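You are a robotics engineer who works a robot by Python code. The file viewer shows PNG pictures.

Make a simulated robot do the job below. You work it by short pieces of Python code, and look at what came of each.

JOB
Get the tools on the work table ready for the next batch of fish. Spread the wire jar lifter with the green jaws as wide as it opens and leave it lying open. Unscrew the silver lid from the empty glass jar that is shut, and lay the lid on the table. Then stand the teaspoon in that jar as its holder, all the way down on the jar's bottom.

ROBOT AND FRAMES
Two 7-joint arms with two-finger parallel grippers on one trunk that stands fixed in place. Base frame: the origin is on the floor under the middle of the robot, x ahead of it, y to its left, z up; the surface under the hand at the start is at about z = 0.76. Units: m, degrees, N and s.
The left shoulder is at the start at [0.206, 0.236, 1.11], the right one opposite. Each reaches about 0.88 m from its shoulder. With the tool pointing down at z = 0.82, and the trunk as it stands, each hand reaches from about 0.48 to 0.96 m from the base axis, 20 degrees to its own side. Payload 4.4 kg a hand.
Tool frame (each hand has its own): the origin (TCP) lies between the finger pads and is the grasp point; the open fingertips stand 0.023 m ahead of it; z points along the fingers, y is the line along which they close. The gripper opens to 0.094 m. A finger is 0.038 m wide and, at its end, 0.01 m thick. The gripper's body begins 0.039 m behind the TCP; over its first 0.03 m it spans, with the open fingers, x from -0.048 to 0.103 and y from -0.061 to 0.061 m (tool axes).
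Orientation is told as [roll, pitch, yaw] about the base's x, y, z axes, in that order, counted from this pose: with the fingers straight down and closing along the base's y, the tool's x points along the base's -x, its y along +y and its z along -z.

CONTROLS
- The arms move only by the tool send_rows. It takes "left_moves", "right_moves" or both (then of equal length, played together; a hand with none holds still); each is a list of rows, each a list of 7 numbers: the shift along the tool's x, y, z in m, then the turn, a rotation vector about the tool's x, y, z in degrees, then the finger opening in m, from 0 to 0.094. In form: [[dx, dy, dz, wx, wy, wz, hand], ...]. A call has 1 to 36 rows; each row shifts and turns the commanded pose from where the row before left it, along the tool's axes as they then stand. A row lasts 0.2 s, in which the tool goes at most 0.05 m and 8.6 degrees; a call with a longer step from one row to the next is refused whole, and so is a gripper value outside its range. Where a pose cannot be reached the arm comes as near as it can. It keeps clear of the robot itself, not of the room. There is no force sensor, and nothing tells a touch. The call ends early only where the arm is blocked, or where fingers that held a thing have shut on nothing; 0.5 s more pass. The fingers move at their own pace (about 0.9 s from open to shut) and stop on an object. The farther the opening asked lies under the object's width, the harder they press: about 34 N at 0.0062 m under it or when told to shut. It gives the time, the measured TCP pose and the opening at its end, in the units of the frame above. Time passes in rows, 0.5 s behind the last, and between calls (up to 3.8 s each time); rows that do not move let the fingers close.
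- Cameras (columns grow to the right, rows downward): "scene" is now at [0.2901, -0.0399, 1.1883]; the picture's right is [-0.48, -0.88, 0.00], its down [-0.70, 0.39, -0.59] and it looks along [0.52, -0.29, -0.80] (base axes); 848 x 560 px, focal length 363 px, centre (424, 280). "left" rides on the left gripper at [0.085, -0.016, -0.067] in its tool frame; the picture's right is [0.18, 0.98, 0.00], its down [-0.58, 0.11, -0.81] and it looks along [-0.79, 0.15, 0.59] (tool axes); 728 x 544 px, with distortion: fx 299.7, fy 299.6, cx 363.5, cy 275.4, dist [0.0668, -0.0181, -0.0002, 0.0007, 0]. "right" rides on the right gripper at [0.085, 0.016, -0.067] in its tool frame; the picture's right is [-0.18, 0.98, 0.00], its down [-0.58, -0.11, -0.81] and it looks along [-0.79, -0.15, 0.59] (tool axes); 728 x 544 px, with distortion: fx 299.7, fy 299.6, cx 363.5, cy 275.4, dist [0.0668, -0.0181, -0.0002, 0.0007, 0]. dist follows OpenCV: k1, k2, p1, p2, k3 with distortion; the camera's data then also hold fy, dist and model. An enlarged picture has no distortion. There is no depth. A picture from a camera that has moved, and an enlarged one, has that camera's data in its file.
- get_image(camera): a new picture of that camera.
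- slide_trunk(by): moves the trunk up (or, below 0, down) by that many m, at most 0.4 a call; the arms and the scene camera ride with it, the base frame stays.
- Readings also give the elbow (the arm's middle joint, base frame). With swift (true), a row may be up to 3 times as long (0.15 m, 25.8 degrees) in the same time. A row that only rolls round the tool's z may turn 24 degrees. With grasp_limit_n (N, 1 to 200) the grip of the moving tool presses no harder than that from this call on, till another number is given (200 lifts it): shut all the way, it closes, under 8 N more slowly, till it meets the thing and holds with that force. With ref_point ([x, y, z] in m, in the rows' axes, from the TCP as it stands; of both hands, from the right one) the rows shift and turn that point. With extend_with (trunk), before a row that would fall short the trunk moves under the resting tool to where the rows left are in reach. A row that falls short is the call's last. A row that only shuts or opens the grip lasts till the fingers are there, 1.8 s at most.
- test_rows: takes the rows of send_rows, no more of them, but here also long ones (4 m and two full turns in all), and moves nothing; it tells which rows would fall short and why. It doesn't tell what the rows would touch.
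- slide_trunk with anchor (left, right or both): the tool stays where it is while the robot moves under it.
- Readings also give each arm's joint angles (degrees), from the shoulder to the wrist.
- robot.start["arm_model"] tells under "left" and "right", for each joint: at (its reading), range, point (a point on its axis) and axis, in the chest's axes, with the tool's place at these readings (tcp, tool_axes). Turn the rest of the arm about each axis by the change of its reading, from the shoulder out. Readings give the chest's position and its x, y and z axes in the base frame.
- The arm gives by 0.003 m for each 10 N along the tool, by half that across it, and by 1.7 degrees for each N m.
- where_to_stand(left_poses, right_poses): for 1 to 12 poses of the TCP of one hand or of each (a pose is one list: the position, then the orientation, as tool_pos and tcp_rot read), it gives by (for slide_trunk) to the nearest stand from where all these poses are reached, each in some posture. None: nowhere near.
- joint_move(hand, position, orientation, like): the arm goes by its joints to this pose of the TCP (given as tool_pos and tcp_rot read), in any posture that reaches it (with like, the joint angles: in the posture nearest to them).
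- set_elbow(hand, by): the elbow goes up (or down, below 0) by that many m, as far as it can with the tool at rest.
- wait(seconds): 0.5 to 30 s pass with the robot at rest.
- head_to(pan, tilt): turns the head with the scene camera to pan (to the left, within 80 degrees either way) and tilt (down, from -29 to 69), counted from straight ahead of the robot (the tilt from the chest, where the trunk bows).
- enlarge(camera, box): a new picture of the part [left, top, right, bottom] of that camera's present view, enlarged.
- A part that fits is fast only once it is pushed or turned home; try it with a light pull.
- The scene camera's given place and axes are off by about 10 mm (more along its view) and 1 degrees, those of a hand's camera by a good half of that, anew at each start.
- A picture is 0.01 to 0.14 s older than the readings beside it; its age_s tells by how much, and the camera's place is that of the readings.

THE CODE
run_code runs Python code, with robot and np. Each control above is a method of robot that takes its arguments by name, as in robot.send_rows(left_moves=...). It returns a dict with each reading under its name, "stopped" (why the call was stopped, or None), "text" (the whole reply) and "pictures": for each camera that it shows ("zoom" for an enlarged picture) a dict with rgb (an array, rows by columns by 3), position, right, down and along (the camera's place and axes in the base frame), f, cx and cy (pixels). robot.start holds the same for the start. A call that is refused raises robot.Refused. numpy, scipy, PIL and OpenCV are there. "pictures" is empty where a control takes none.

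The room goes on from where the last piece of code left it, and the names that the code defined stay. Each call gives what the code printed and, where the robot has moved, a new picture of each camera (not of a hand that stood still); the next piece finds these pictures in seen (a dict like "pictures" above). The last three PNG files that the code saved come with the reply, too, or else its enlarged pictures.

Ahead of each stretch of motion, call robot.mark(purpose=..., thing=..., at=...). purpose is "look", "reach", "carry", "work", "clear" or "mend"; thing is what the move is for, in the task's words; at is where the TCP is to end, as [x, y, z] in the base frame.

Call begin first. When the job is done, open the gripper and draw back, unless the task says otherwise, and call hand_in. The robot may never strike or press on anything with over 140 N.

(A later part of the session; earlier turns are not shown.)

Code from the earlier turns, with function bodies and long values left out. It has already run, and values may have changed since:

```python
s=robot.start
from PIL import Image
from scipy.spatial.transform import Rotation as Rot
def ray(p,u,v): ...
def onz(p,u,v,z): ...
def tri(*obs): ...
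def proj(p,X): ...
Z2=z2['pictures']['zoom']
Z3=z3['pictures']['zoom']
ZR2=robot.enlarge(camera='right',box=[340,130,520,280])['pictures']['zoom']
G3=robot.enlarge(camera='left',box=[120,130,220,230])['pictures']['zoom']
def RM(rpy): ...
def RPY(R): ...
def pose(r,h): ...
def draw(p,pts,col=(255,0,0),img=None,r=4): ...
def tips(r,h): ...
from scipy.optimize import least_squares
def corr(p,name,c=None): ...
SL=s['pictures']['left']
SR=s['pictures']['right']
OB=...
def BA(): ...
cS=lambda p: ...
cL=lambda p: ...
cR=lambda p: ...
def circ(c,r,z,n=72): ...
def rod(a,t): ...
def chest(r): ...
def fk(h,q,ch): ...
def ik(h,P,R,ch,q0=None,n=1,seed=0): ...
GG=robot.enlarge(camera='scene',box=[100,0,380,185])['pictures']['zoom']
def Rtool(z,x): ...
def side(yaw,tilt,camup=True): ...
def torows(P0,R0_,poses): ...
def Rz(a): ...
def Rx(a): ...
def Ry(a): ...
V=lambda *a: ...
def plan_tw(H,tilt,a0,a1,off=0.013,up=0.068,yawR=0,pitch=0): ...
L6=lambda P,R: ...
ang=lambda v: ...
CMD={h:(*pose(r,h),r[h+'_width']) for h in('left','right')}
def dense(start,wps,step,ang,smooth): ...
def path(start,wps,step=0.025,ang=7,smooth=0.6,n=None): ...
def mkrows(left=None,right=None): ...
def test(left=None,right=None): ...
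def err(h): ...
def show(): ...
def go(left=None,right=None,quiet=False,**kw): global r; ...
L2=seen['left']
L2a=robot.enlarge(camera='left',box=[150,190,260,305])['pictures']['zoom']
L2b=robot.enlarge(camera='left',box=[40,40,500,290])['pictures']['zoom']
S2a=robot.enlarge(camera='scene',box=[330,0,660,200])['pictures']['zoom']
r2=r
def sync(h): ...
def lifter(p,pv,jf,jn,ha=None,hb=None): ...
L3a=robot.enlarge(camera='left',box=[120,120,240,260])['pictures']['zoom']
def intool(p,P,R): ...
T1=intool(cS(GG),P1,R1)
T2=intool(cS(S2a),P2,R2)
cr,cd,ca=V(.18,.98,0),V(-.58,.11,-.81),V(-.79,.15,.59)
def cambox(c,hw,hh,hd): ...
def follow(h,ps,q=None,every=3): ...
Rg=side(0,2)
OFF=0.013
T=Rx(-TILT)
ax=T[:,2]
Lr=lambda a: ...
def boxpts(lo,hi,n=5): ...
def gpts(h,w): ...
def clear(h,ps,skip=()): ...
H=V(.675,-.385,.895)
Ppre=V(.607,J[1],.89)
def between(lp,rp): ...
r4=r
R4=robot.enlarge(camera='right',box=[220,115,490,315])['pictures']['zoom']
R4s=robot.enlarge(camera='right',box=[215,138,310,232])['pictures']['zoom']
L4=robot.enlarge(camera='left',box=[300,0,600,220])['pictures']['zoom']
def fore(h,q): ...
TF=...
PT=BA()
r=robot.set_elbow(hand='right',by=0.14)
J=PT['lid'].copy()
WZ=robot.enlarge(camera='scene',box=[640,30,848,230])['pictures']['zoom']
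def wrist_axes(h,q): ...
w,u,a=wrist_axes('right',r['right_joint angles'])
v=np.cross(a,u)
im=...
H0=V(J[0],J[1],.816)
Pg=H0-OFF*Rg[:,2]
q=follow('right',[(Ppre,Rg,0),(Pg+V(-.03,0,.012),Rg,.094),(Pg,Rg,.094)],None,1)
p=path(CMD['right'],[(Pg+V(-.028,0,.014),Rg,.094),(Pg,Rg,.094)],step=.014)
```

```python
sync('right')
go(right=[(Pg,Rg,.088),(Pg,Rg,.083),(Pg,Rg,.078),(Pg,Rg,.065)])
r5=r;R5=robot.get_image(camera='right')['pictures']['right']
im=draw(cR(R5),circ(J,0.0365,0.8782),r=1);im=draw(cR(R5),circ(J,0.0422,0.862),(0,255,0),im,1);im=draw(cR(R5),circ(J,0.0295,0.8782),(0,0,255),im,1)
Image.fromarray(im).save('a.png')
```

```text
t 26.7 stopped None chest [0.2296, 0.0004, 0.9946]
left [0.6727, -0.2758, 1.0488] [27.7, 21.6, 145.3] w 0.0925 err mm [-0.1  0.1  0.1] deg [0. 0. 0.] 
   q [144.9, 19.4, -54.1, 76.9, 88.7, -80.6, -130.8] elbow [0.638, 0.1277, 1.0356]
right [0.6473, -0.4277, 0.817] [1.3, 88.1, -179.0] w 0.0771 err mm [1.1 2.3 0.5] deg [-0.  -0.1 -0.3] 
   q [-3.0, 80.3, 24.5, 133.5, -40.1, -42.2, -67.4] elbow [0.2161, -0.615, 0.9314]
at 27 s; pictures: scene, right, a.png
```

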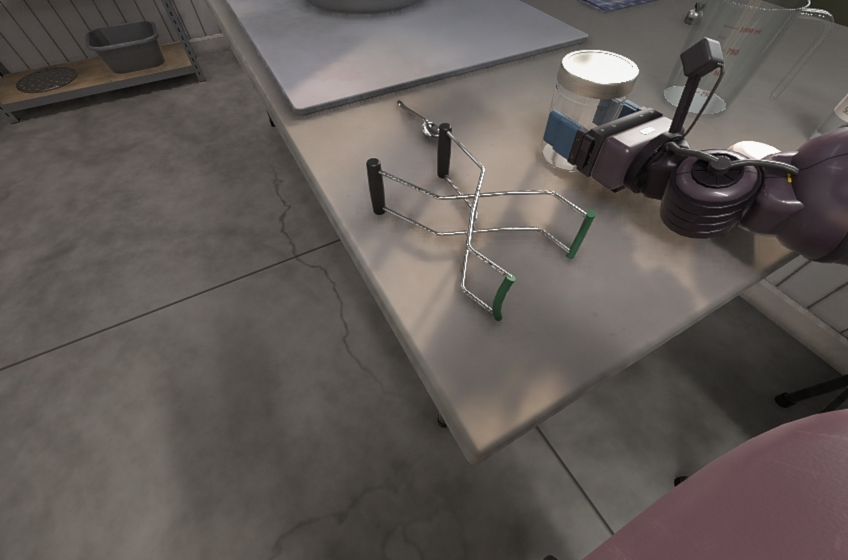

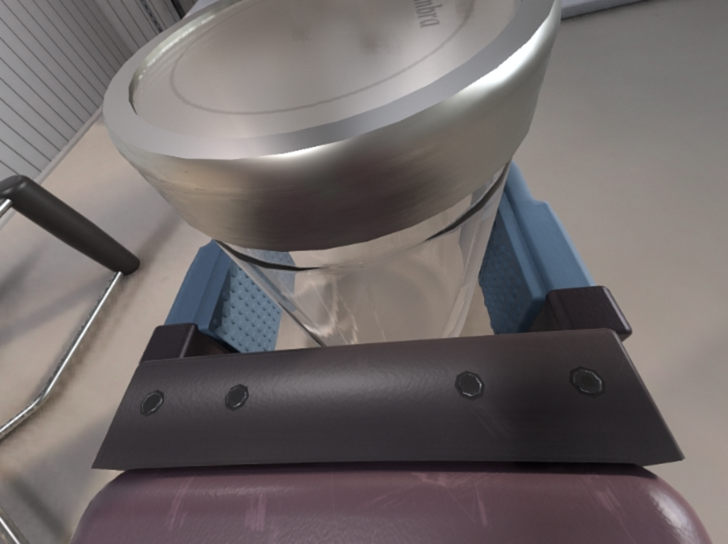

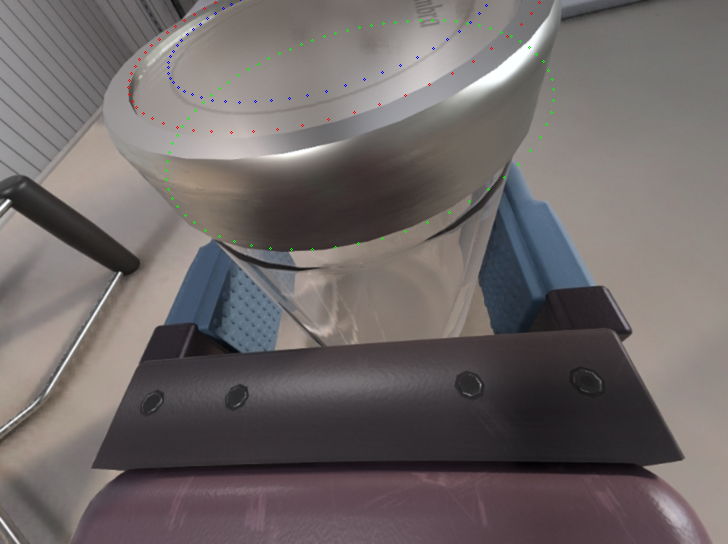

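```python
PgM,RgM=pose(r,'right')
LIDT=RgM.T@(V(J[0]+.0005,PgM[1],0.8785)-PgM);AXT=RgM.T@V(0,0,1);print(LIDT,AXT)
CMD['right']=(PgM,RgM,.065);sync('left')
Rh=T@RgM;LID=H+ax*.062;Ph=LID-Rh@LIDT
rp=path(CMD['right'],[(PgM+V(.002,0,.025),RgM,.065),(Ph,Rh,.065)],step=.015,ang=5)
lp=path(CMD['left'],[(LID+ax*.06,Lr(-252),.094)],n=len(rp))
print(between(lp,rp),clear('right',rp,['jar']),test(left=lp,right=rp))
robot.mark(purpose='carry',thing='empty glass jar',at=[float(v) for v in Ph])
go(left=lp,right=rp)
```

```text
[ 0.0619 -0.      0.0103] [ 0.9995  0.0008 -0.0331]
[0.162 0.149 0.133 0.112 0.091 0.071 0.053 0.037 0.026 0.012 0.006] {'timer': (0.0536, 0), 'l1': (0.0537, 10), 'l2': (0.0515, 10), 'table': (0.0145, 0)} every row is in reach
t 29.3 stopped None chest [0.228, 0.0001, 0.9967]
left [0.6762, -0.3154, 0.9961] [12.0, 33.4, 111.4] w 0.0925 err mm [ 1.2 -0.4  1.2] deg [-0.3 -0.3 -0.1] 
   q [142.4, 14.7, -58.1, 72.3, 85.7, -75.0, -164.7] elbow [0.6292, 0.1014, 1.0133]
right [0.6607, -0.3846, 0.8944] [87.1, 55.2, -93.6] w 0.077 err mm [-2.   0.1 -1. ] deg [0.3 0.3 0.1] 
   q [-16.5, 93.4, 44.6, 140.0, -24.0, -54.1, -104.2] elbow [0.2712, -0.6169, 1.0099]
at 29 s; pictures: scene, right, left
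```

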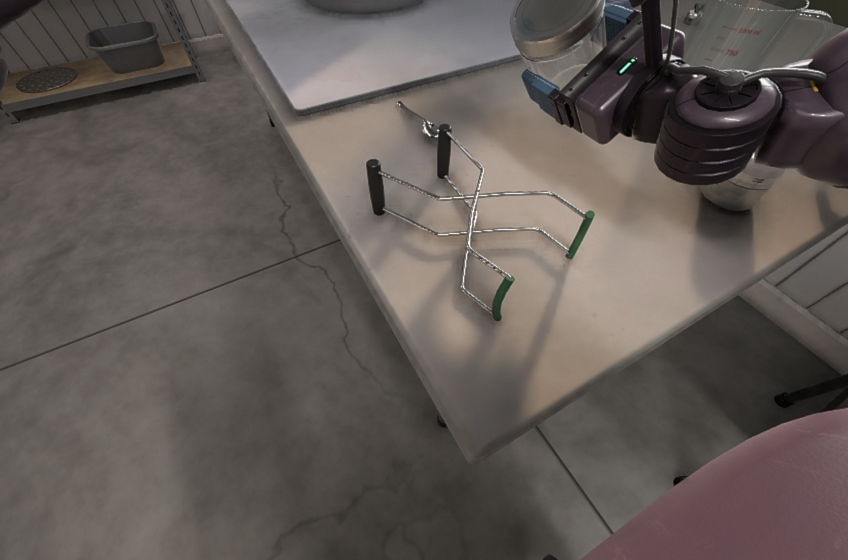

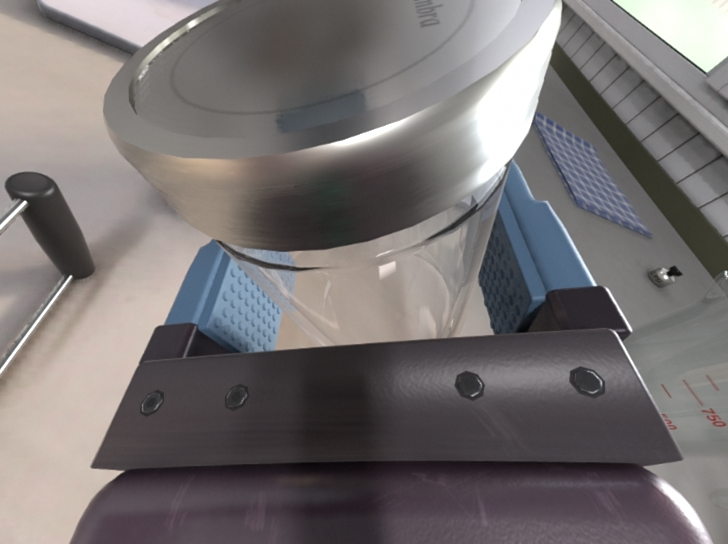

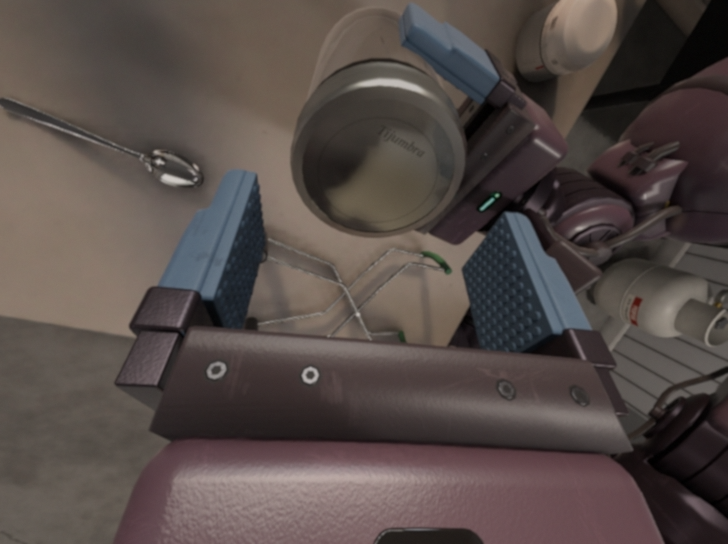

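```python
r6=r;L6p=seen['left']
robot.mark(purpose='look',thing='silver lid',at=[float(v) for v in r['left_tool_pos']])
r=robot.head_to(pan=-33,tilt=36)
L6a=robot.enlarge(camera='left',box=[270,0,620,330])['pictures']['zoom']
L6s=robot.enlarge(camera='left',box=[0,70,220,220])['pictures']['zoom']
S6=robot.get_image(camera='scene')['pictures']['scene']
u,v=proj(cS(S6),LID+ax*.02+V(-.03,0,0))
S6a=robot.enlarge(camera='scene',box=[int(u-130),int(v-90),int(u+130),int(v+90)])['pictures']['zoom']
```

```text
at 31 s; pictures: scene, 102_zoom.png, 103_zoom.png, 105_zoom.png
```

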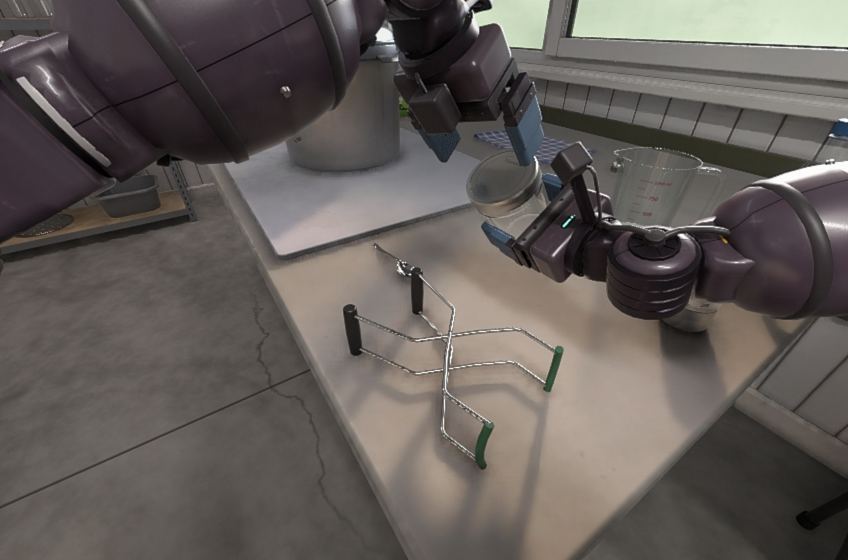

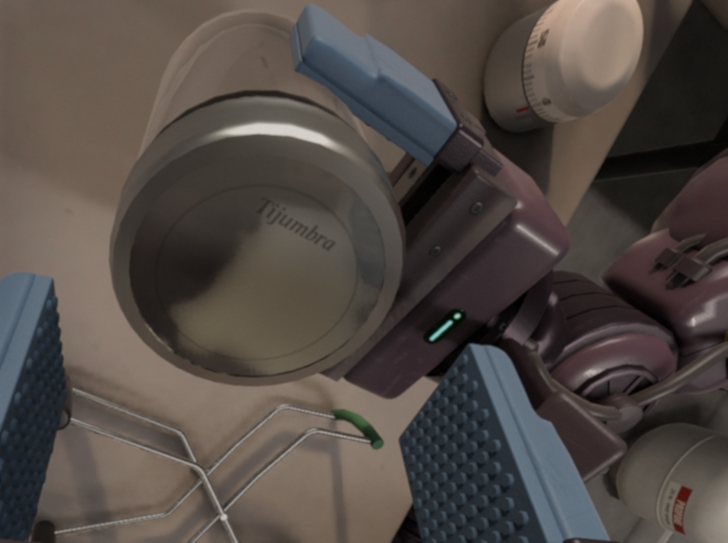

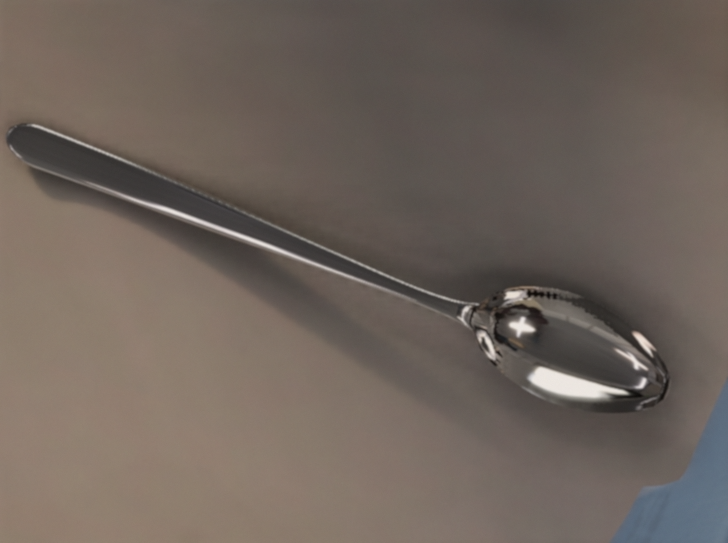

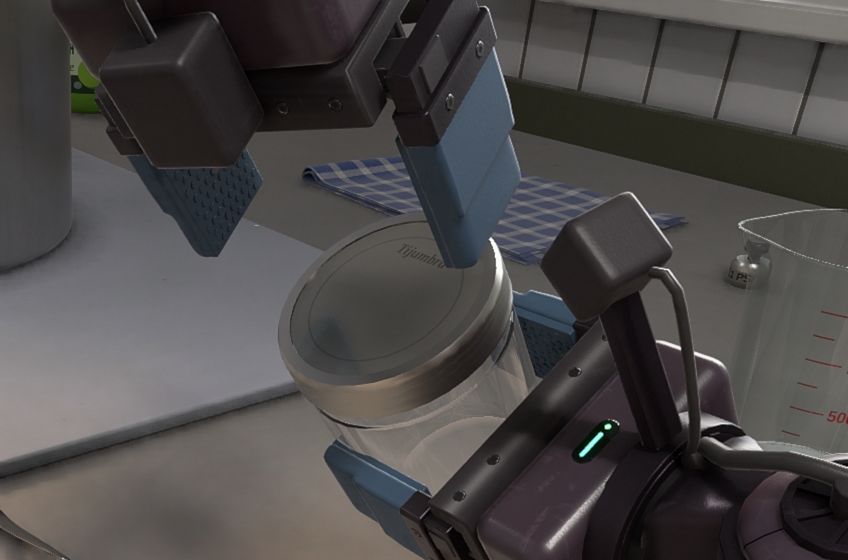

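```python
views=[(T1,1,[(612,41),(684,170),(578,254),(495,150),(512,90)]),(T2,1,[(553,87),(579,160),(557,198),(492,226),(458,155)]),
(intool(cL(L4),*pose(r4,'right')),-1,[(659,392),(716,428),(689,475),(625,432)]),
(intool(cS(S6a),*pose(r,'right')),-1,[(630,192),(672,252),(583,322),(541,265),(565,225)]),
(intool(cS(S6a),*pose(r,'left')),1,[(212,12),(263,115),(232,168),(153,168),(100,58)])]
def f(x):
    B=np.array(cambox(x[:3],*x[3:]));o=[]
    for p,m,pts in views:
        U=np.array([proj(p,b*V(1,m,1)) for b in B])
        for q_ in pts:d=U-q_;o+=list(d[np.argmin((d**2).sum(1))])
    return o
o=least_squares(f,[.095,-.018,-.075,.0125,.0125,.0125],x_scale=.01);print(o.x,np.round(o.fun));CB=np.array(cambox(o.x[:3],*o.x[3:]));print(CB)
Pr,Rr=pose(r,'right');Pl,Rl=pose(r,'left')
LIDm=Pr+Rr@LIDT;axm=Rr@AXT
for b in CB*V(1,-1,1):
    d=Pr+Rr@b-LIDm;print('h %.4f rad %.4f'%(d@axm,np.linalg.norm(d-axm*(d@axm))),'in left tool',Rl.T@d)
print('lid in left tool',Rl.T@(LIDm-Pl),Rl.T@axm)
def circ3(c,a,rad,n=72):
    e=np.cross(a,[1,0,0]);e/=np.linalg.norm(e);g=np.cross(a,e);return [c+rad*(e*np.cos(t)+g*np.sin(t)) for t in np.linspace(0,2*np.pi,n,endpoint=False)]
ims=[]
for p in (cL(L6a),cS(S6a)):
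    im=draw(p,circ3(LIDm,axm,.0365),r=1);im=draw(p,circ3(LIDm-axm*.0165,axm,.0422),(0,255,0),im,1);im=draw(p,tips(r,'right')+tips(r,'left'),(255,255,0),im,3);ims.append(im[:543])
Image.fromarray(np.hstack(ims)).save('a.png')
```

```text
[ 0.0479 -0.0325 -0.0497  0.0209  0.0159  0.0445] [-67.  37. -60.  14.  50.  -1. -15.  79.  33. -12. -19. -20. -12.  11.  10. -27.  19.  -6.  15. -43.  -4.  12. -61. -24. -34. -71. -21.  21.  27. -31.  60.
 -19. -34. -17.  20. -27.  -4.  13. -40.  70. -40. -10.  -9. -63.  19. -86.  72.  24.]
[[ 0.0886 -0.0614 -0.0631]
 [ 0.0182 -0.0481 -0.0106]
 [ 0.0701 -0.0579 -0.0889]
 [-0.0002 -0.0446 -0.0363]
 [ 0.0961 -0.0205 -0.0631]
 [ 0.0257 -0.0071 -0.0106]
 [ 0.0777 -0.017  -0.0889]
 [ 0.0073 -0.0036 -0.0363]]
h 0.0292 rad 0.0950 in left tool [ 0.0366  0.0877 -0.029 ]
h -0.0429 rad 0.0530 in left tool [0.0386 0.036  0.0432]
h 0.0116 rad 0.1146 in left tool [ 0.025   0.1118 -0.0116]
h -0.0605 rad 0.0660 in left tool [0.0271 0.0601 0.0606]
h 0.0367 rad 0.0751 in left tool [-0.0023  0.075  -0.0368]
h -0.0354 rad 0.0232 in left tool [-0.0002  0.0232  0.0354]
h 0.0191 rad 0.1000 in left tool [-0.0138  0.099  -0.0194]
h -0.0530 rad 0.0485 in left tool [-0.0118  0.0473  0.0528]
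lid in left tool [-0.0025  0.0024  0.0619] [ 0.0088 -0.0021 -1.    ]
at 31 s; pictures: a.png
```

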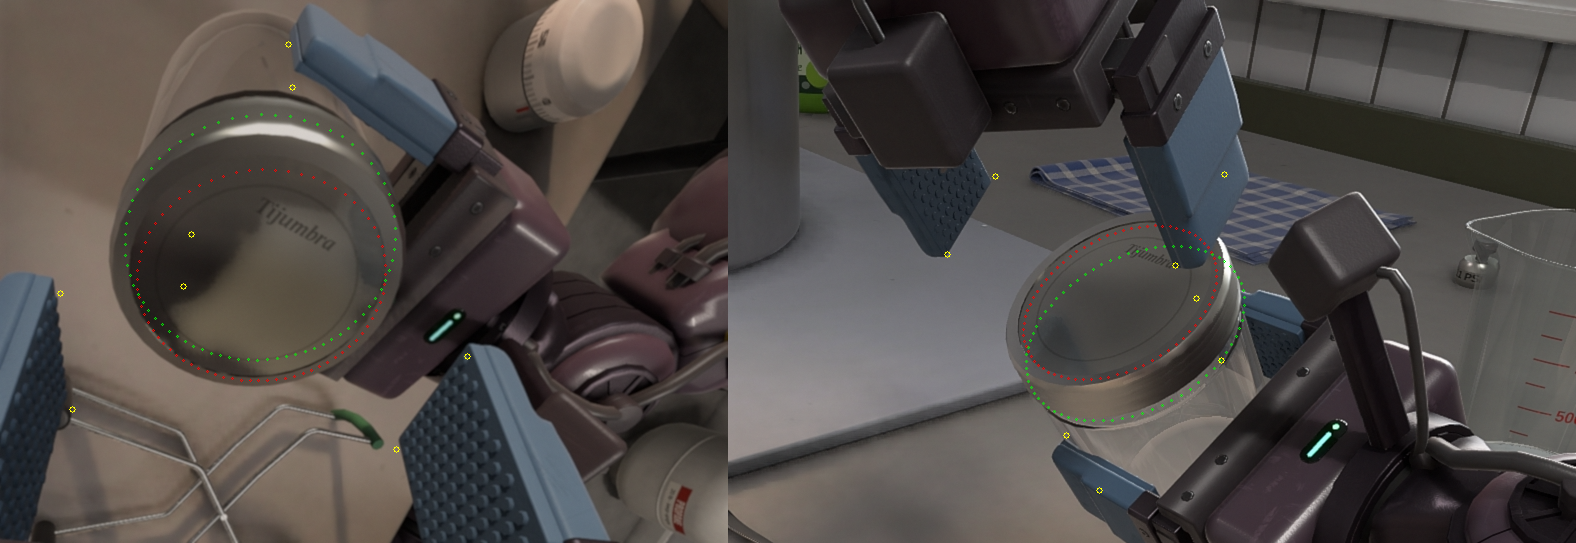

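```python
for nm,p,rd in(('start',SL,s),('L2',L2,r2),('L4',L4,r4),('L6p',L6p,r6),('L6a',L6a,r)):
    q_=intool(p,*pose(rd,'left'));print(nm,q_['position'],q_['right'],q_['along'])
for nm,p,rd in(('start',SR,s),('R4',R4,r4),('R5',R5,r5)):
    q_=intool(p,*pose(rd,'right'));print(nm,q_['position'],q_['right'],q_['along'])
show()
print(cr,cd,ca)
B=np.array(cambox(V(.095,-.018,-.075),.0125,.0125,.0125))
for p,m,pts in views:print(np.round([proj(p,b*V(1,m,1)) for b in B]).tolist(),pts)
```

```text
start [ 0.084  -0.0161 -0.0679] [0.1853 0.9826 0.0002] [-0.7933  0.1495  0.5903]
L2 [ 0.085  -0.0152 -0.0674] [ 0.1828  0.9831 -0.0015] [-0.7925  0.1484  0.5915]
L4 [ 0.0864 -0.0151 -0.0669] [ 0.1842  0.9829 -0.0002] [-0.7927  0.1487  0.5912]
L6p [ 0.0874 -0.0169 -0.0671] [0.1851 0.9827 0.0006] [-0.7938  0.1491  0.5897]
L6a [ 0.0875 -0.017  -0.067 ] [0.1859 0.9826 0.0011] [-0.7936  0.1495  0.5897]
start [ 0.087   0.0162 -0.0672] [-0.1821  0.9833  0.0014] [-0.7918 -0.1474  0.5928]
R4 [ 0.0863  0.0155 -0.0666] [-0.1818  0.9834  0.0012] [-0.7933 -0.1474  0.5908]
R5 [ 0.0835  0.0163 -0.0675] [-0.1837  0.983   0.0015] [-0.7931 -0.1492  0.5905]
t 30.5 stopped None chest [0.2279, 0.0001, 0.9967]
left [0.676, -0.3153, 0.9963] [12.0, 33.4, 111.4] w 0.0925 err mm [ 1.  -0.3  1.4] deg [-0.3 -0.3 -0.1] 
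   q [142.4, 14.7, -58.1, 72.3, 85.6, -75.0, -164.6] elbow [0.6286, 0.1022, 1.01]
right [0.6607, -0.3848, 0.8943] [87.2, 55.1, -93.5] w 0.077 err mm [-2.  -0.1 -1.1] deg [0.2 0.2 0.1] 
   q [-16.4, 93.4, 44.5, 140.0, -24.0, -54.1, -104.1] elbow [0.2712, -0.6169, 1.0099]
[0.18 0.98 0.  ] [-0.58  0.11 -0.81] [-0.79  0.15  0.59]
[[704.0, 219.0], [668.0, 258.0], [640.0, 74.0], [608.0, 129.0], [587.0, 259.0], [560.0, 296.0], [514.0, 109.0], [493.0, 162.0]] [(612, 41), (684, 170), (578, 254), (495, 150), (512, 90)]
[[582.0, 191.0], [509.0, 222.0], [555.0, 103.0], [481.0, 141.0], [547.0, 224.0], [473.0, 254.0], [517.0, 133.0], [442.0, 170.0]] [(553, 87), (579, 160), (557, 198), (492, 226), (458, 155)]
[[727.0, 408.0], [657.0, 368.0], [679.0, 447.0], [616.0, 410.0], [686.0, 465.0], [616.0, 423.0], [641.0, 499.0], [578.0, 461.0]] [(659, 392), (716, 428), (689, 475), (625, 432)]
[[606.0, 178.0], [572.0, 227.0], [668.0, 238.0], [629.0, 284.0], [545.0, 227.0], [514.0, 273.0], [607.0, 289.0], [572.0, 331.0]] [(630, 192), (672, 252), (583, 322), (541, 265), (565, 225)]
[[309.0, -261.0], [308.0, -176.0], [270.0, -301.0], [270.0, -212.0], [380.0, -290.0], [378.0, -202.0], [344.0, -334.0], [343.0, -240.0]] [(212, 12), (263, 115), (232, 168), (153, 168), (100, 58)]
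at 31 s; pictures: none, as the robot has not moved
```

```python
def mount(h):
    m=1 if h=='left' else -1
    a=V(-.793,.1485*m,.591);a/=np.linalg.norm(a);rt=V(.1838*m,.983,0);rt-=a*(a@rt);rt/=np.linalg.norm(rt)
    return V(.0852,-.016*m,-.0672),np.array([rt,np.cross(a,rt),a]).T
def cpose(p,h):
    mp,mR=mount(h);Rc=np.array([p['right'],p['down'],p['along']]).T;U,_,Vt=np.linalg.svd(Rc);R=U@Vt@mR.T
    return np.array(p['position'])-R@mp,R
def crd(rd,pl,pr):
    d=dict(rd)
    for h,p in(('left',pl),('right',pr)):
        P,R=cpose(p,h);d[h+'_tool_pos']=P;d[h+'_tcp_rot']=RPY(R)
    return d
sc=crd(s,SL,SR);r4c=crd(r4,L4,R4)
TF=[(t[0],t[1],sc if t[2] is s else r4c if t[2] is r4 else t[2])+t[3:] for t in TF]
OB['spE'].append(('left',L6s,7,139,4));OB['spN'].append(('left',L6s,476,318,5));OB['speck'].append(('left',L6a,69,211,2))
OB['spT']=[('left',L6s,667,388,5),('right',R4s,293,478,8),('left',L2a,322,68,10),('left',G3,245,97,8)]
PT=BA()
R6p=robot.get_image(camera='right')['pictures']['right']
views=[(intool(cS(GG),*cpose(SL,'left')),1,views[0][2]),(intool(cS(S2a),*cpose(L2,'left')),1,views[1][2]),(intool(cL(L4),*cpose(R4,'right')),-1,views[2][2]),(intool(cS(S6a),*cpose(R6p,'right')),-1,views[3][2])]
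o=least_squares(f,[.095,-.018,-.078,.0125,.0125,.0125],x_scale=.01);print(o.x,np.round(o.fun));CB=np.array(cambox(o.x[:3],*o.x[3:]));print(CB)
Pr,Rr=cpose(R6p,'right');Pl,Rl=cpose(L6a,'left')
print('right by cam',Pr,'left by cam',Pl)
def fitcirc(p,pts,c0,a,rad=None):
    def g(x):
        out=[]
        for u,v in pts:
            o_,d=ray(p,u,v);X=o_+d*((x[:3]-o_)@a)/(d@a);out.append(np.linalg.norm(X-x[:3])-rad)
        return np.array(out)*1000
    o=least_squares(g,c0,x_scale=.01);return o.x,np.round(o.fun,2)
L6b=robot.enlarge(camera='left',box=[280,50,480,245])['pictures']['zoom']
Image.fromarray(np.clip(L6b['rgb']*1.8,0,255).astype(np.uint8)).save('a.png')
Image.fromarray(R4['rgb']).save('b.png')
```

```text
spT left [9.6205 0.3042]
spT right [ 14.4279 -15.5588]
tip left right 1 1 [-5.6877  1.8009]
scene [ 0.0028 -0.001  -0.0123] [0.2276 0.0603 0.3148]
left [-0.0053 -0.0028 -0.0032] [-0.3399 -0.0748 -0.3627]
right [-0.0017 -0.0012  0.0061] [-0.5007 -0.1272 -0.0176]
g [ 0.0184  0.0004  0.0229  0.0388  0.0213  0.0267 -0.0476] cost 31.035320806352935
hA [ 0.7033 -0.1714  0.8316] [0.001  0.0005 0.0012]
hB [ 0.7194 -0.2296  0.8304] [0.0011 0.0005 0.0011]
pivt [ 0.6027 -0.2294  0.828 ] [0.001  0.0008 0.0014]
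gft [ 0.5126 -0.2917  0.8278] [0.0005 0.0005 0.0008]
bAt [ 0.6235 -0.1969  0.8218] [0.0007 0.0006 0.0012]
bBt [ 0.637  -0.2472  0.8268] [0.0008 0.0008 0.0013]
bAb [ 0.6223 -0.1973  0.77  ] [0.001  0.0008 0.0016]
jft [ 0.5598 -0.2917  0.8238] [0.001  0.0008 0.0015]
jfb [ 0.5598 -0.2915  0.7721] [0.0011 0.0008 0.0018]
jnt [ 0.5337 -0.1969  0.8276] [0.0008 0.0008 0.0013]
jnb [ 0.5345 -0.1965  0.7649] [0.0009 0.0009 0.0017]
lid [ 0.6594 -0.4301  0.8786] [0.0009 0.0004 0.0008]
spE [ 0.9111 -0.2896  0.7622] [0.001  0.0005 0.0011]
spN [ 0.8155 -0.29    0.7726] [0.0009 0.0005 0.001 ]
speck [ 0.7343 -0.3531  0.7595] [0.0007 0.0005 0.0009]
tT [ 0.6711 -0.4514  0.8792] [0.0007 0.0005 0.0007]
ta [ 0.6469 -0.45    0.8799] [0.0007 0.0004 0.0007]
spT [ 0.7689 -0.2921  0.774 ] [0.0013 0.0008 0.0018]
[ 0.0972 -0.0183 -0.0814  0.01    0.0107  0.0115] [ 12.  11.  -3.   9. -18.  -3.   6. -17.   9. -11.   3.   4.   1.   8.  -5.  -4. -10.  -1.  -3.  -3.   0.   0.   7.   2.   2.  -1.   2.   4. -14.  -2.  -1.
 -10.   5.   1.  -4.   8.   2.   5.]
[[ 0.1107 -0.0311 -0.0795]
 [ 0.0926 -0.0276 -0.066 ]
 [ 0.0983 -0.0287 -0.0969]
 [ 0.0801 -0.0253 -0.0833]
 [ 0.1143 -0.0114 -0.0795]
 [ 0.0962 -0.0079 -0.066 ]
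 [ 0.1019 -0.009  -0.0969]
 [ 0.0837 -0.0056 -0.0833]]
right by cam [ 0.6599 -0.3842  0.8941] left by cam [ 0.6775 -0.3169  0.9973]
at 31 s; pictures: a.png, b.png
```

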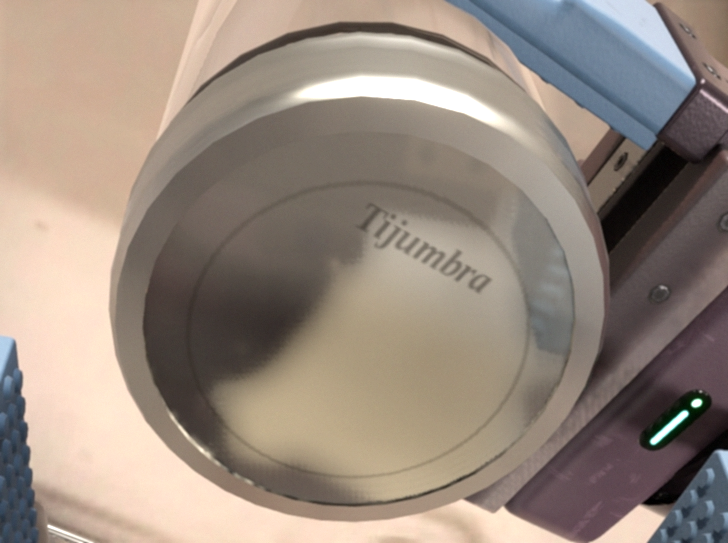

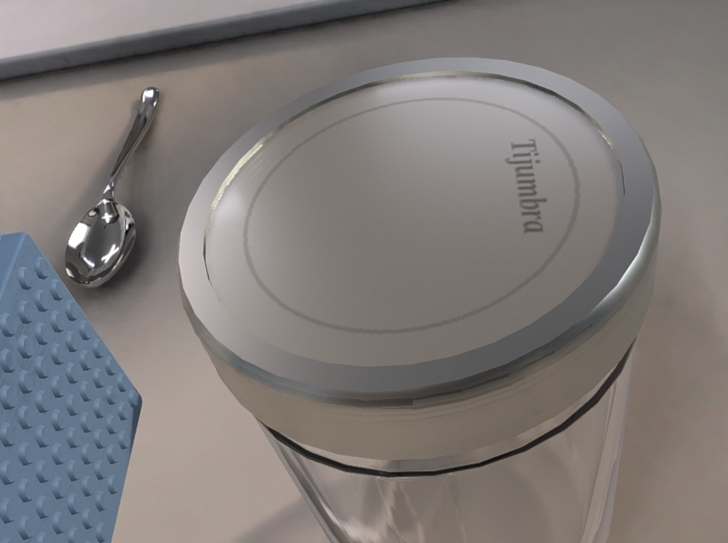

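```python
X=np.array([onz(cR(R4),u,v,.879)[:2] for u,v in[(244,232),(300,143),(440,98),(560,140),(579,190),(520,287),(390,332),(280,300)]])
o=least_squares(lambda x:np.linalg.norm(X-x[:2],axis=1)-x[2],[.66,-.43,.03]);print(o.x,o.fun);RING=o.x[2]
axm=Rr@AXT
c,e=fitcirc(cL(L6b),[(188,335),(240,222),(360,182),(470,222),(529,325),(480,437),(360,477),(245,437)],LIDm,axm,RING)
print(c,e,'in left',Rl.T@(c-Pl),'in right',Rr.T@(c-Pr),LIDT)
c2,e=fitcirc(cR(R5),[(172,84),(190,108),(240,117),(300,112),(370,93),(430,62),(470,18),(200,45)],V(.66,-.43,.879),V(0,0,1),RING)
P5,R5_=cpose(R5,'right');print(c2,e,R5_.T@(c2-P5),P5)
c3=Pr+Rr@(R5_.T@(c2-P5));print('by right cam, in left',Rl.T@(c3-Pl),Rl.T@axm)
```

```text
[ 0.6601 -0.4291  0.0294] [ 0.0002  0.0002 -0.0003  0.0001  0.     -0.      0.0002 -0.0004]
[ 0.6752 -0.3502  0.9469] [ 0.17  0.79  0.15 -0.92 -0.34  1.03 -0.03 -0.97] in left [-0.0024  0.0018  0.0604] in right [0.0632 0.0022 0.0131] [ 0.0619 -0.      0.0103]
[ 0.6619 -0.428   0.8764] [ 0.71  0.3  -0.39 -0.47  0.02  0.29  0.03 -0.53] [0.0616 0.0001 0.0129] [ 0.6469 -0.4279  0.8153]
by right cam, in left [-0.0045  0.0015  0.062 ] [ 0.0077 -0.0014 -1.    ]
at 31 s; pictures: none, as the robot has not moved
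```

```python
from scipy.ndimage import map_coordinates,gaussian_filter
def trace(p,c,a,rad,win=.0025):
    G=np.log(gaussian_filter(p['rgb'].astype(float).mean(2),1.0)+5);pts=[];rs=np.linspace(rad-win-.001,rad+win+.001,71)
    C=[circ3(c,a,x,90) for x in rs]
    for k in range(90):
        U=np.array([proj(p,cc[k]) for cc in C])
        if U.min()<2 or U[:,0].max()>G.shape[1]-3 or U[:,1].max()>G.shape[0]-3:continue
        g=map_coordinates(G,U.T[::-1],order=1);d=g[8:-8]-(g[:-16]+g[16:])/2;i=np.argmin(d)
        if d[i]<-.03:pts.append(U[i+8])
    return np.array(pts)
def fitring(p,c0,a0,free=False):
    pts=trace(p,c0,a0,RING);rays=np.array([ray(p,u,v)[1] for u,v in pts]);o_=p['position']
    def g(x):
        a=Rot.from_rotvec(x[3:]).apply(a0);X=o_+rays*(((x[:3]-o_)@a)/(rays@a))[:,None]
        return np.r_[(np.linalg.norm(X-x[:3],axis=1)-RING)*1000,x[3:]*(.1 if free else 1e3)]
    o=least_squares(g,np.r_[c0,0,0,0],x_scale=.01,loss='cauchy',f_scale=.15)
    return o.x[:3],Rot.from_rotvec(o.x[3:]).apply(a0),len(pts),float(np.median(np.abs(o.fun)))
for fr in(False,True):
    c,a,n,e=fitring(cL(L6b),c,axm,fr);print('L: in left',Rl.T@(c-Pl),Rl.T@a,'in right',Rr.T@(c-Pr),n,e)
    c_,a,n,e=fitring(cR(R6p),c3,axm,fr);print('R: in left',Rl.T@(c_-Pl),Rl.T@a,'in right',Rr.T@(c_-Pr),n,e)
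    print('R4',fitring(cR(R4),V(.66,-.429,.879),V(0,0,1),fr))
```

```text
L: in left [-0.0027  0.0015  0.0608] [ 0.0077 -0.0014 -1.    ] in right [0.0628 0.0019 0.0134] 90 0.03933677705653116
R: in left [-0.0046  0.0015  0.061 ] [ 0.0077 -0.0014 -1.    ] in right [0.0626 0.     0.0128] 46 0.049426198526169446
R4 (array([ 0.6607, -0.4289,  0.8783]), array([ 0., -0.,  1.]), 90, 0.03846344856751546)
L: in left [-0.0027  0.0016  0.0608] [ 0.0119  0.001  -0.9999] in right [0.0628 0.0019 0.0133] 90 0.03589393977916633
R: in left [-0.0047  0.0013  0.0612] [ 0.0113 -0.0024 -0.9999] in right [ 0.0624 -0.0001  0.013 ] 46 0.03997588777812991
R4 (array([ 0.6606, -0.4289,  0.8785]), array([ 0.0022, -0.0011,  1.    ]), 90, 0.04271784506475196)
at 31 s; pictures: none, as the robot has not moved
```

```python
CMD['left']=(Pl,Rl,.094);CMD['right']=(Pr,Rr,.065)
Rt=Rl@Rot.from_rotvec([-.001,-.009,0]).as_matrix();axt=-Rt[:,2]
LIDc=Pl+Rl@V(-.0034,.0015,.061);Pt=LIDc+axt*.009
robot.mark(purpose='reach',thing='silver lid',at=[float(v) for v in Pt])
p=path(CMD['left'],[(Pt+axt*.03,Rt,.094),(Pt,Rt,.094)],step=.012,smooth=.3)
go(left=p)
if not r['stopped']:
    go(left=[(Pt,Rt,.088),(Pt,Rt,.083),(Pt,Rt,.068)])
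BOX=[420,90,640,260]
robot.enlarge(camera='scene',box=BOX);
```

```text
t 32.3 stopped None chest [0.2296, 0.0004, 0.9961]
left [0.6746, -0.3437, 0.9508] [12.3, 32.7, 111.5] w 0.0925 err mm [-0.6  0.9 -2.4] deg [-0.   0.3 -0. ] 
   q [145.5, 13.1, -69.3, 68.4, 92.1, -65.3, -165.5] elbow [0.6242, 0.0873, 1.0239]
right [0.6609, -0.385, 0.8943] [87.2, 55.1, -93.5] w 0.077 err mm [ 1.  -0.8  0.2] deg [-0.1  0.  -0.1] 
   q [-17.8, 93.7, 45.8, 139.9, -24.2, -54.2, -103.6] elbow [0.2705, -0.622, 1.0125]
t 33.8 stopped None chest [0.2295, 0.0003, 0.9961]
left [0.6749, -0.3438, 0.9505] [12.3, 32.7, 111.5] w 0.085 err mm [-0.3  0.8 -2.7] deg [-0.   0.3 -0. ] 
   q [145.4, 13.1, -69.2, 68.3, 92.0, -65.3, -165.6] elbow [0.6242, 0.0873, 1.0239]
right [0.6607, -0.3851, 0.8941] [87.2, 55.0, -93.5] w 0.077 err mm [ 0.8 -0.9 -0. ] deg [-0.2  0.  -0.1] 
   q [-17.8, 93.7, 45.8, 139.9, -24.2, -54.2, -103.6] elbow [0.27, -0.6158, 1.0139]
at 34 s; pictures: scene, left, 111_zoom.png
```

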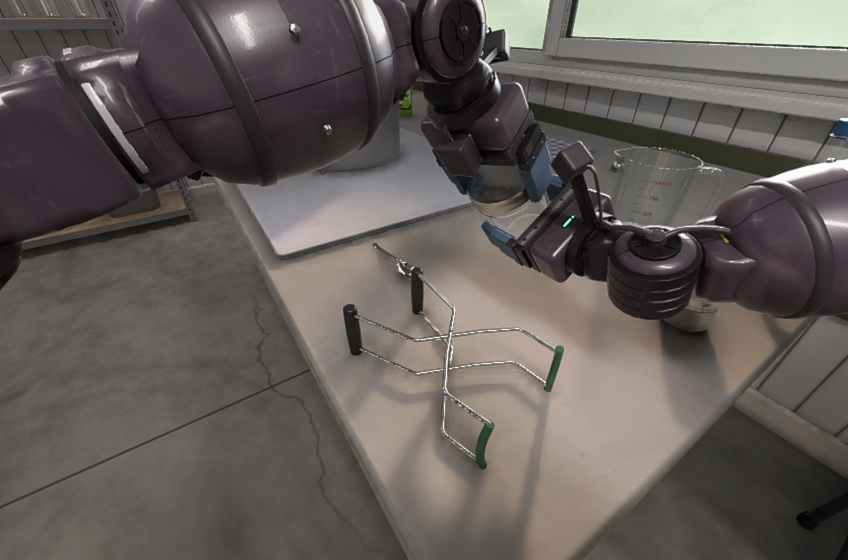

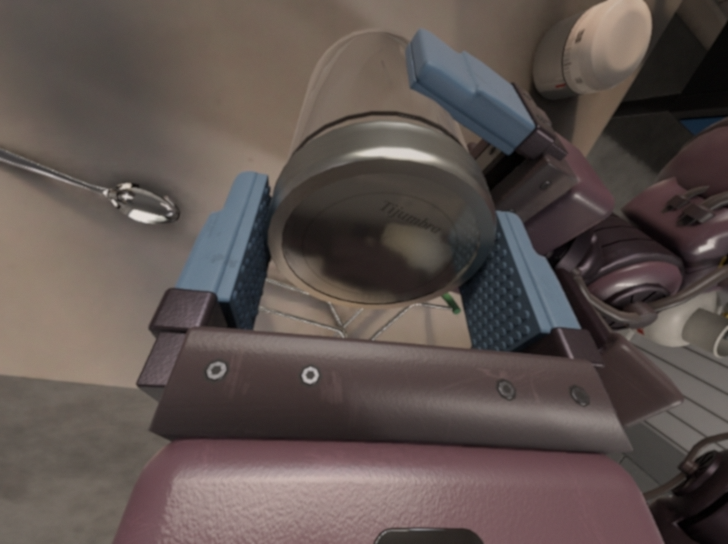

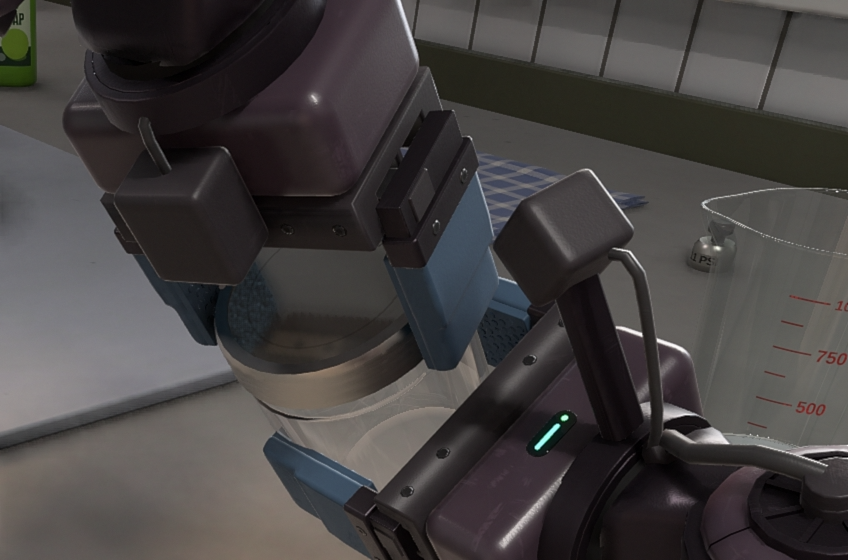

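```python
def lidcheck(guess=V(0,0,.009)):
    zl=robot.enlarge(camera='left',box=[260,100,510,315])['pictures']['zoom'];pr=robot.get_image(camera='right')['pictures']['right']
    Pl,Rl=cpose(zl,'left');Pr,Rr=cpose(pr,'right')
    try:
        c,a,n,e=fitring(cL(zl),Pl+Rl@guess,-Rl[:,2],True);print('lid in left',Rl.T@(c-Pl),Rl.T@a,n,round(e,3))
    except Exception as ex:print('L fit',ex)
    try:
        c,a,n,e=fitring(cR(pr),Pr+Rr@V(.0635,0,.0128),Rr@AXT,False);print('lid in right',Rr.T@(c-Pr),n,round(e,3))
    except Exception as ex:print('R fit',ex)
    print('by cam: left',Pl,'right',Pr,'left TCP in right',Rr.T@(Pl-Pr),'cmd',CMD['right'][1].T@(CMD['left'][0]-CMD['right'][0]))
    return zl,pr
zl0,pr0=lidcheck()
RISE=0.003/330
tw=lambda a:(Pt+axt*RISE*a,Rt@Rz(-a),.068)
robot.mark(purpose='work',thing='silver lid',at=[float(v) for v in Pt])
go(left=[tw(a) for a in(3,8,14,21,29,37,45,50)])
zl1,pr1=lidcheck()
Image.fromarray(np.vstack([np.hstack([zl0['rgb'][:543],pr0['rgb'][:543]]),np.hstack([zl1['rgb'][:543],pr1['rgb'][:543]])])).save('a.png')
```

```text
lid in left [0.0011 0.0002 0.0084] [ 0.0038  0.0033 -1.    ] 90 0.04
lid in right [0.0644 0.002  0.0097] 18 1.179
by cam: left [ 0.6729 -0.3445  0.9516] right [ 0.6595 -0.3846  0.895 ] left TCP in right [ 0.0698 -0.0005  0.0109] cmd [0.0716 0.0012 0.0129]
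t 35.8 stopped None chest [0.2304, -0.0002, 0.996]
left [0.6738, -0.3438, 0.9524] [33.0, 12.4, 161.2] w 0.085 err mm [-1.4  0.5 -1.2] deg [-0.3  0.1 -0.3] 
   q [145.6, 13.2, -69.1, 68.6, 92.0, -65.3, -115.7] elbow [0.6242, 0.0873, 1.0239]
right [0.6611, -0.3846, 0.894] [86.9, 55.0, -93.7] w 0.077 err mm [ 1.2 -0.4 -0.1] deg [-0.1  0.2 -0. ] 
   q [-17.9, 93.6, 46.2, 140.0, -23.8, -54.0, -104.0] elbow [0.2703, -0.6174, 1.0125]
lid in left [0.001  0.0002 0.0085] [ 0.0047  0.0028 -1.    ] 90 0.041
lid in right [ 0.0634 -0.      0.0127] 47 0.066
by cam: left [ 0.6719 -0.3434  0.9535] right [ 0.6608 -0.3859  0.8941] left TCP in right [ 0.0733 -0.0009  0.0084] cmd [0.072  0.0012 0.0129]
at 36 s; pictures: scene, left, a.png
```

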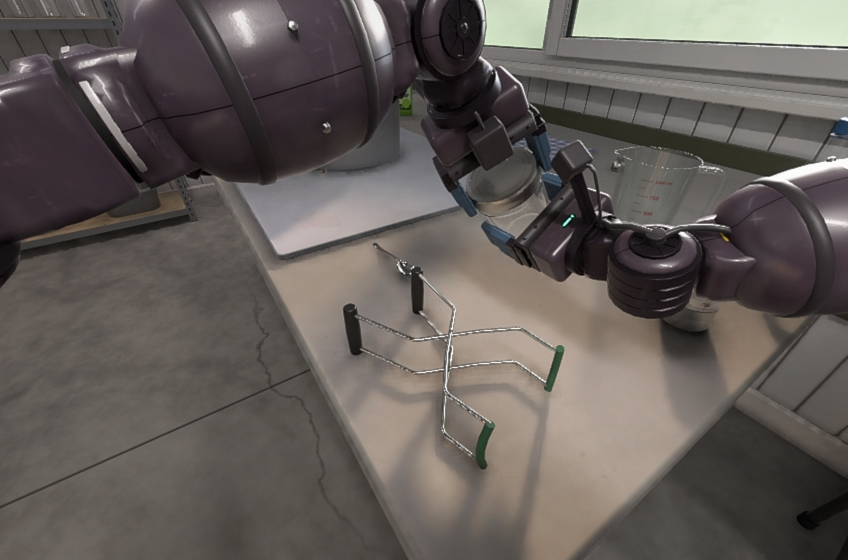

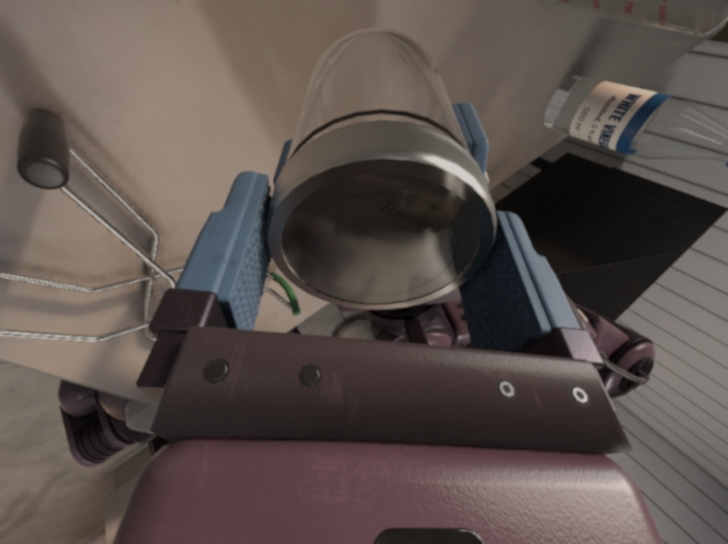

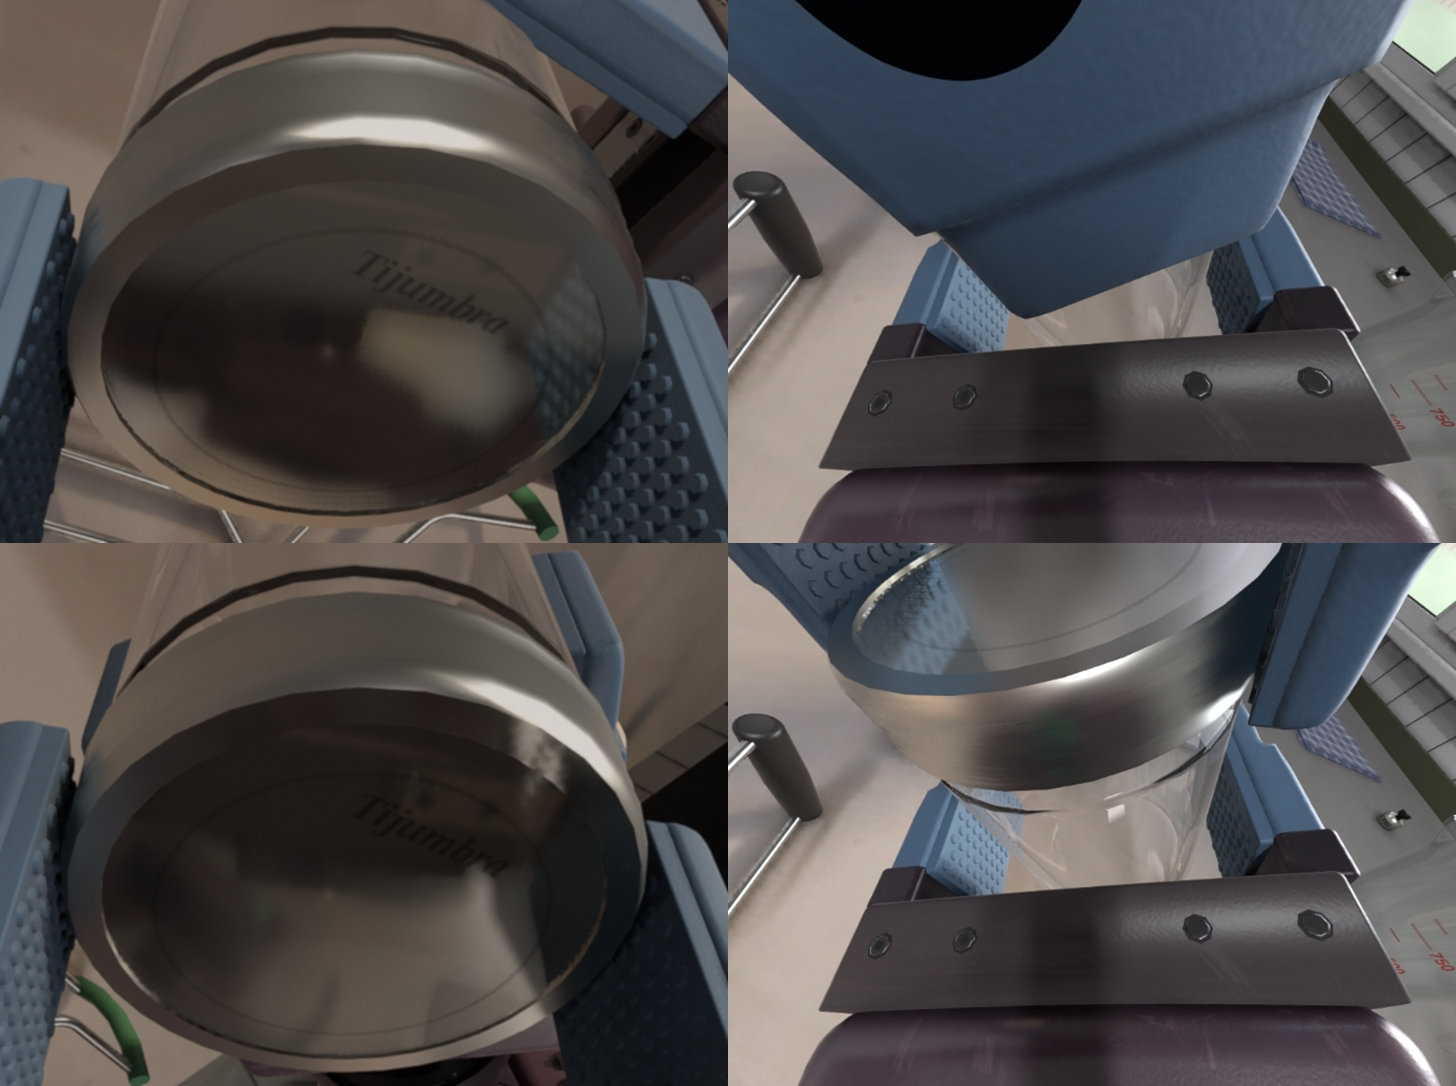

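```python
tw=lambda a,x=0:(Pt+axt*(0.003/330*50+(a-50)*0.0058/360+x),Rt@Rz(-a),.068)
try:
    go(left=[tw(a) for a in [58]+list(np.linspace(72,324,17))+[333]])
except robot.Refused as ex:
    print('refused',ex)
    go(left=[tw(a) for a in np.linspace(50,333,35)[1:]])
zl2,pr2=lidcheck()
Image.fromarray(np.hstack([zl2['rgb'][:543],pr2['rgb'][:543]])).save('a.png')
Image.fromarray(robot.enlarge(camera='scene',box=BOX)['pictures']['zoom']['rgb']).save('b.png')
```

```text
t 40.1 stopped None chest [0.2289, -0.0005, 0.9967]
left [0.6748, -0.3395, 0.9565] [-6.4, 34.2, 79.2] w 0.085 err mm [-0.4  2.2 -0.8] deg [-0.1 -0.1  0.4] 
   q [149.5, 15.0, -75.6, 69.3, 98.3, -60.9, 167.5] elbow [0.6224, 0.0958, 1.0528]
right [0.6604, -0.3848, 0.8941] [88.2, 55.0, -92.9] w 0.077 err mm [ 0.5 -0.6 -0. ] deg [-0.2 -0.5 -0.3] 
   q [-17.6, 93.9, 45.0, 139.9, -25.4, -54.8, -102.9] elbow [0.274, -0.6187, 1.0157]
lid in left [0.001  0.0002 0.0085] [ 0.0053  0.0019 -1.    ] 90 0.036
lid in right [ 0.0631 -0.0016  0.013 ] 24 0.977
by cam: left [ 0.6736 -0.3403  0.9564] right [ 0.6603 -0.3854  0.8951] left TCP in right [ 0.0764 -0.0021  0.0114] cmd [0.0766 0.0012 0.0127]
at 40 s; pictures: scene, left, a.png, b.png
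```

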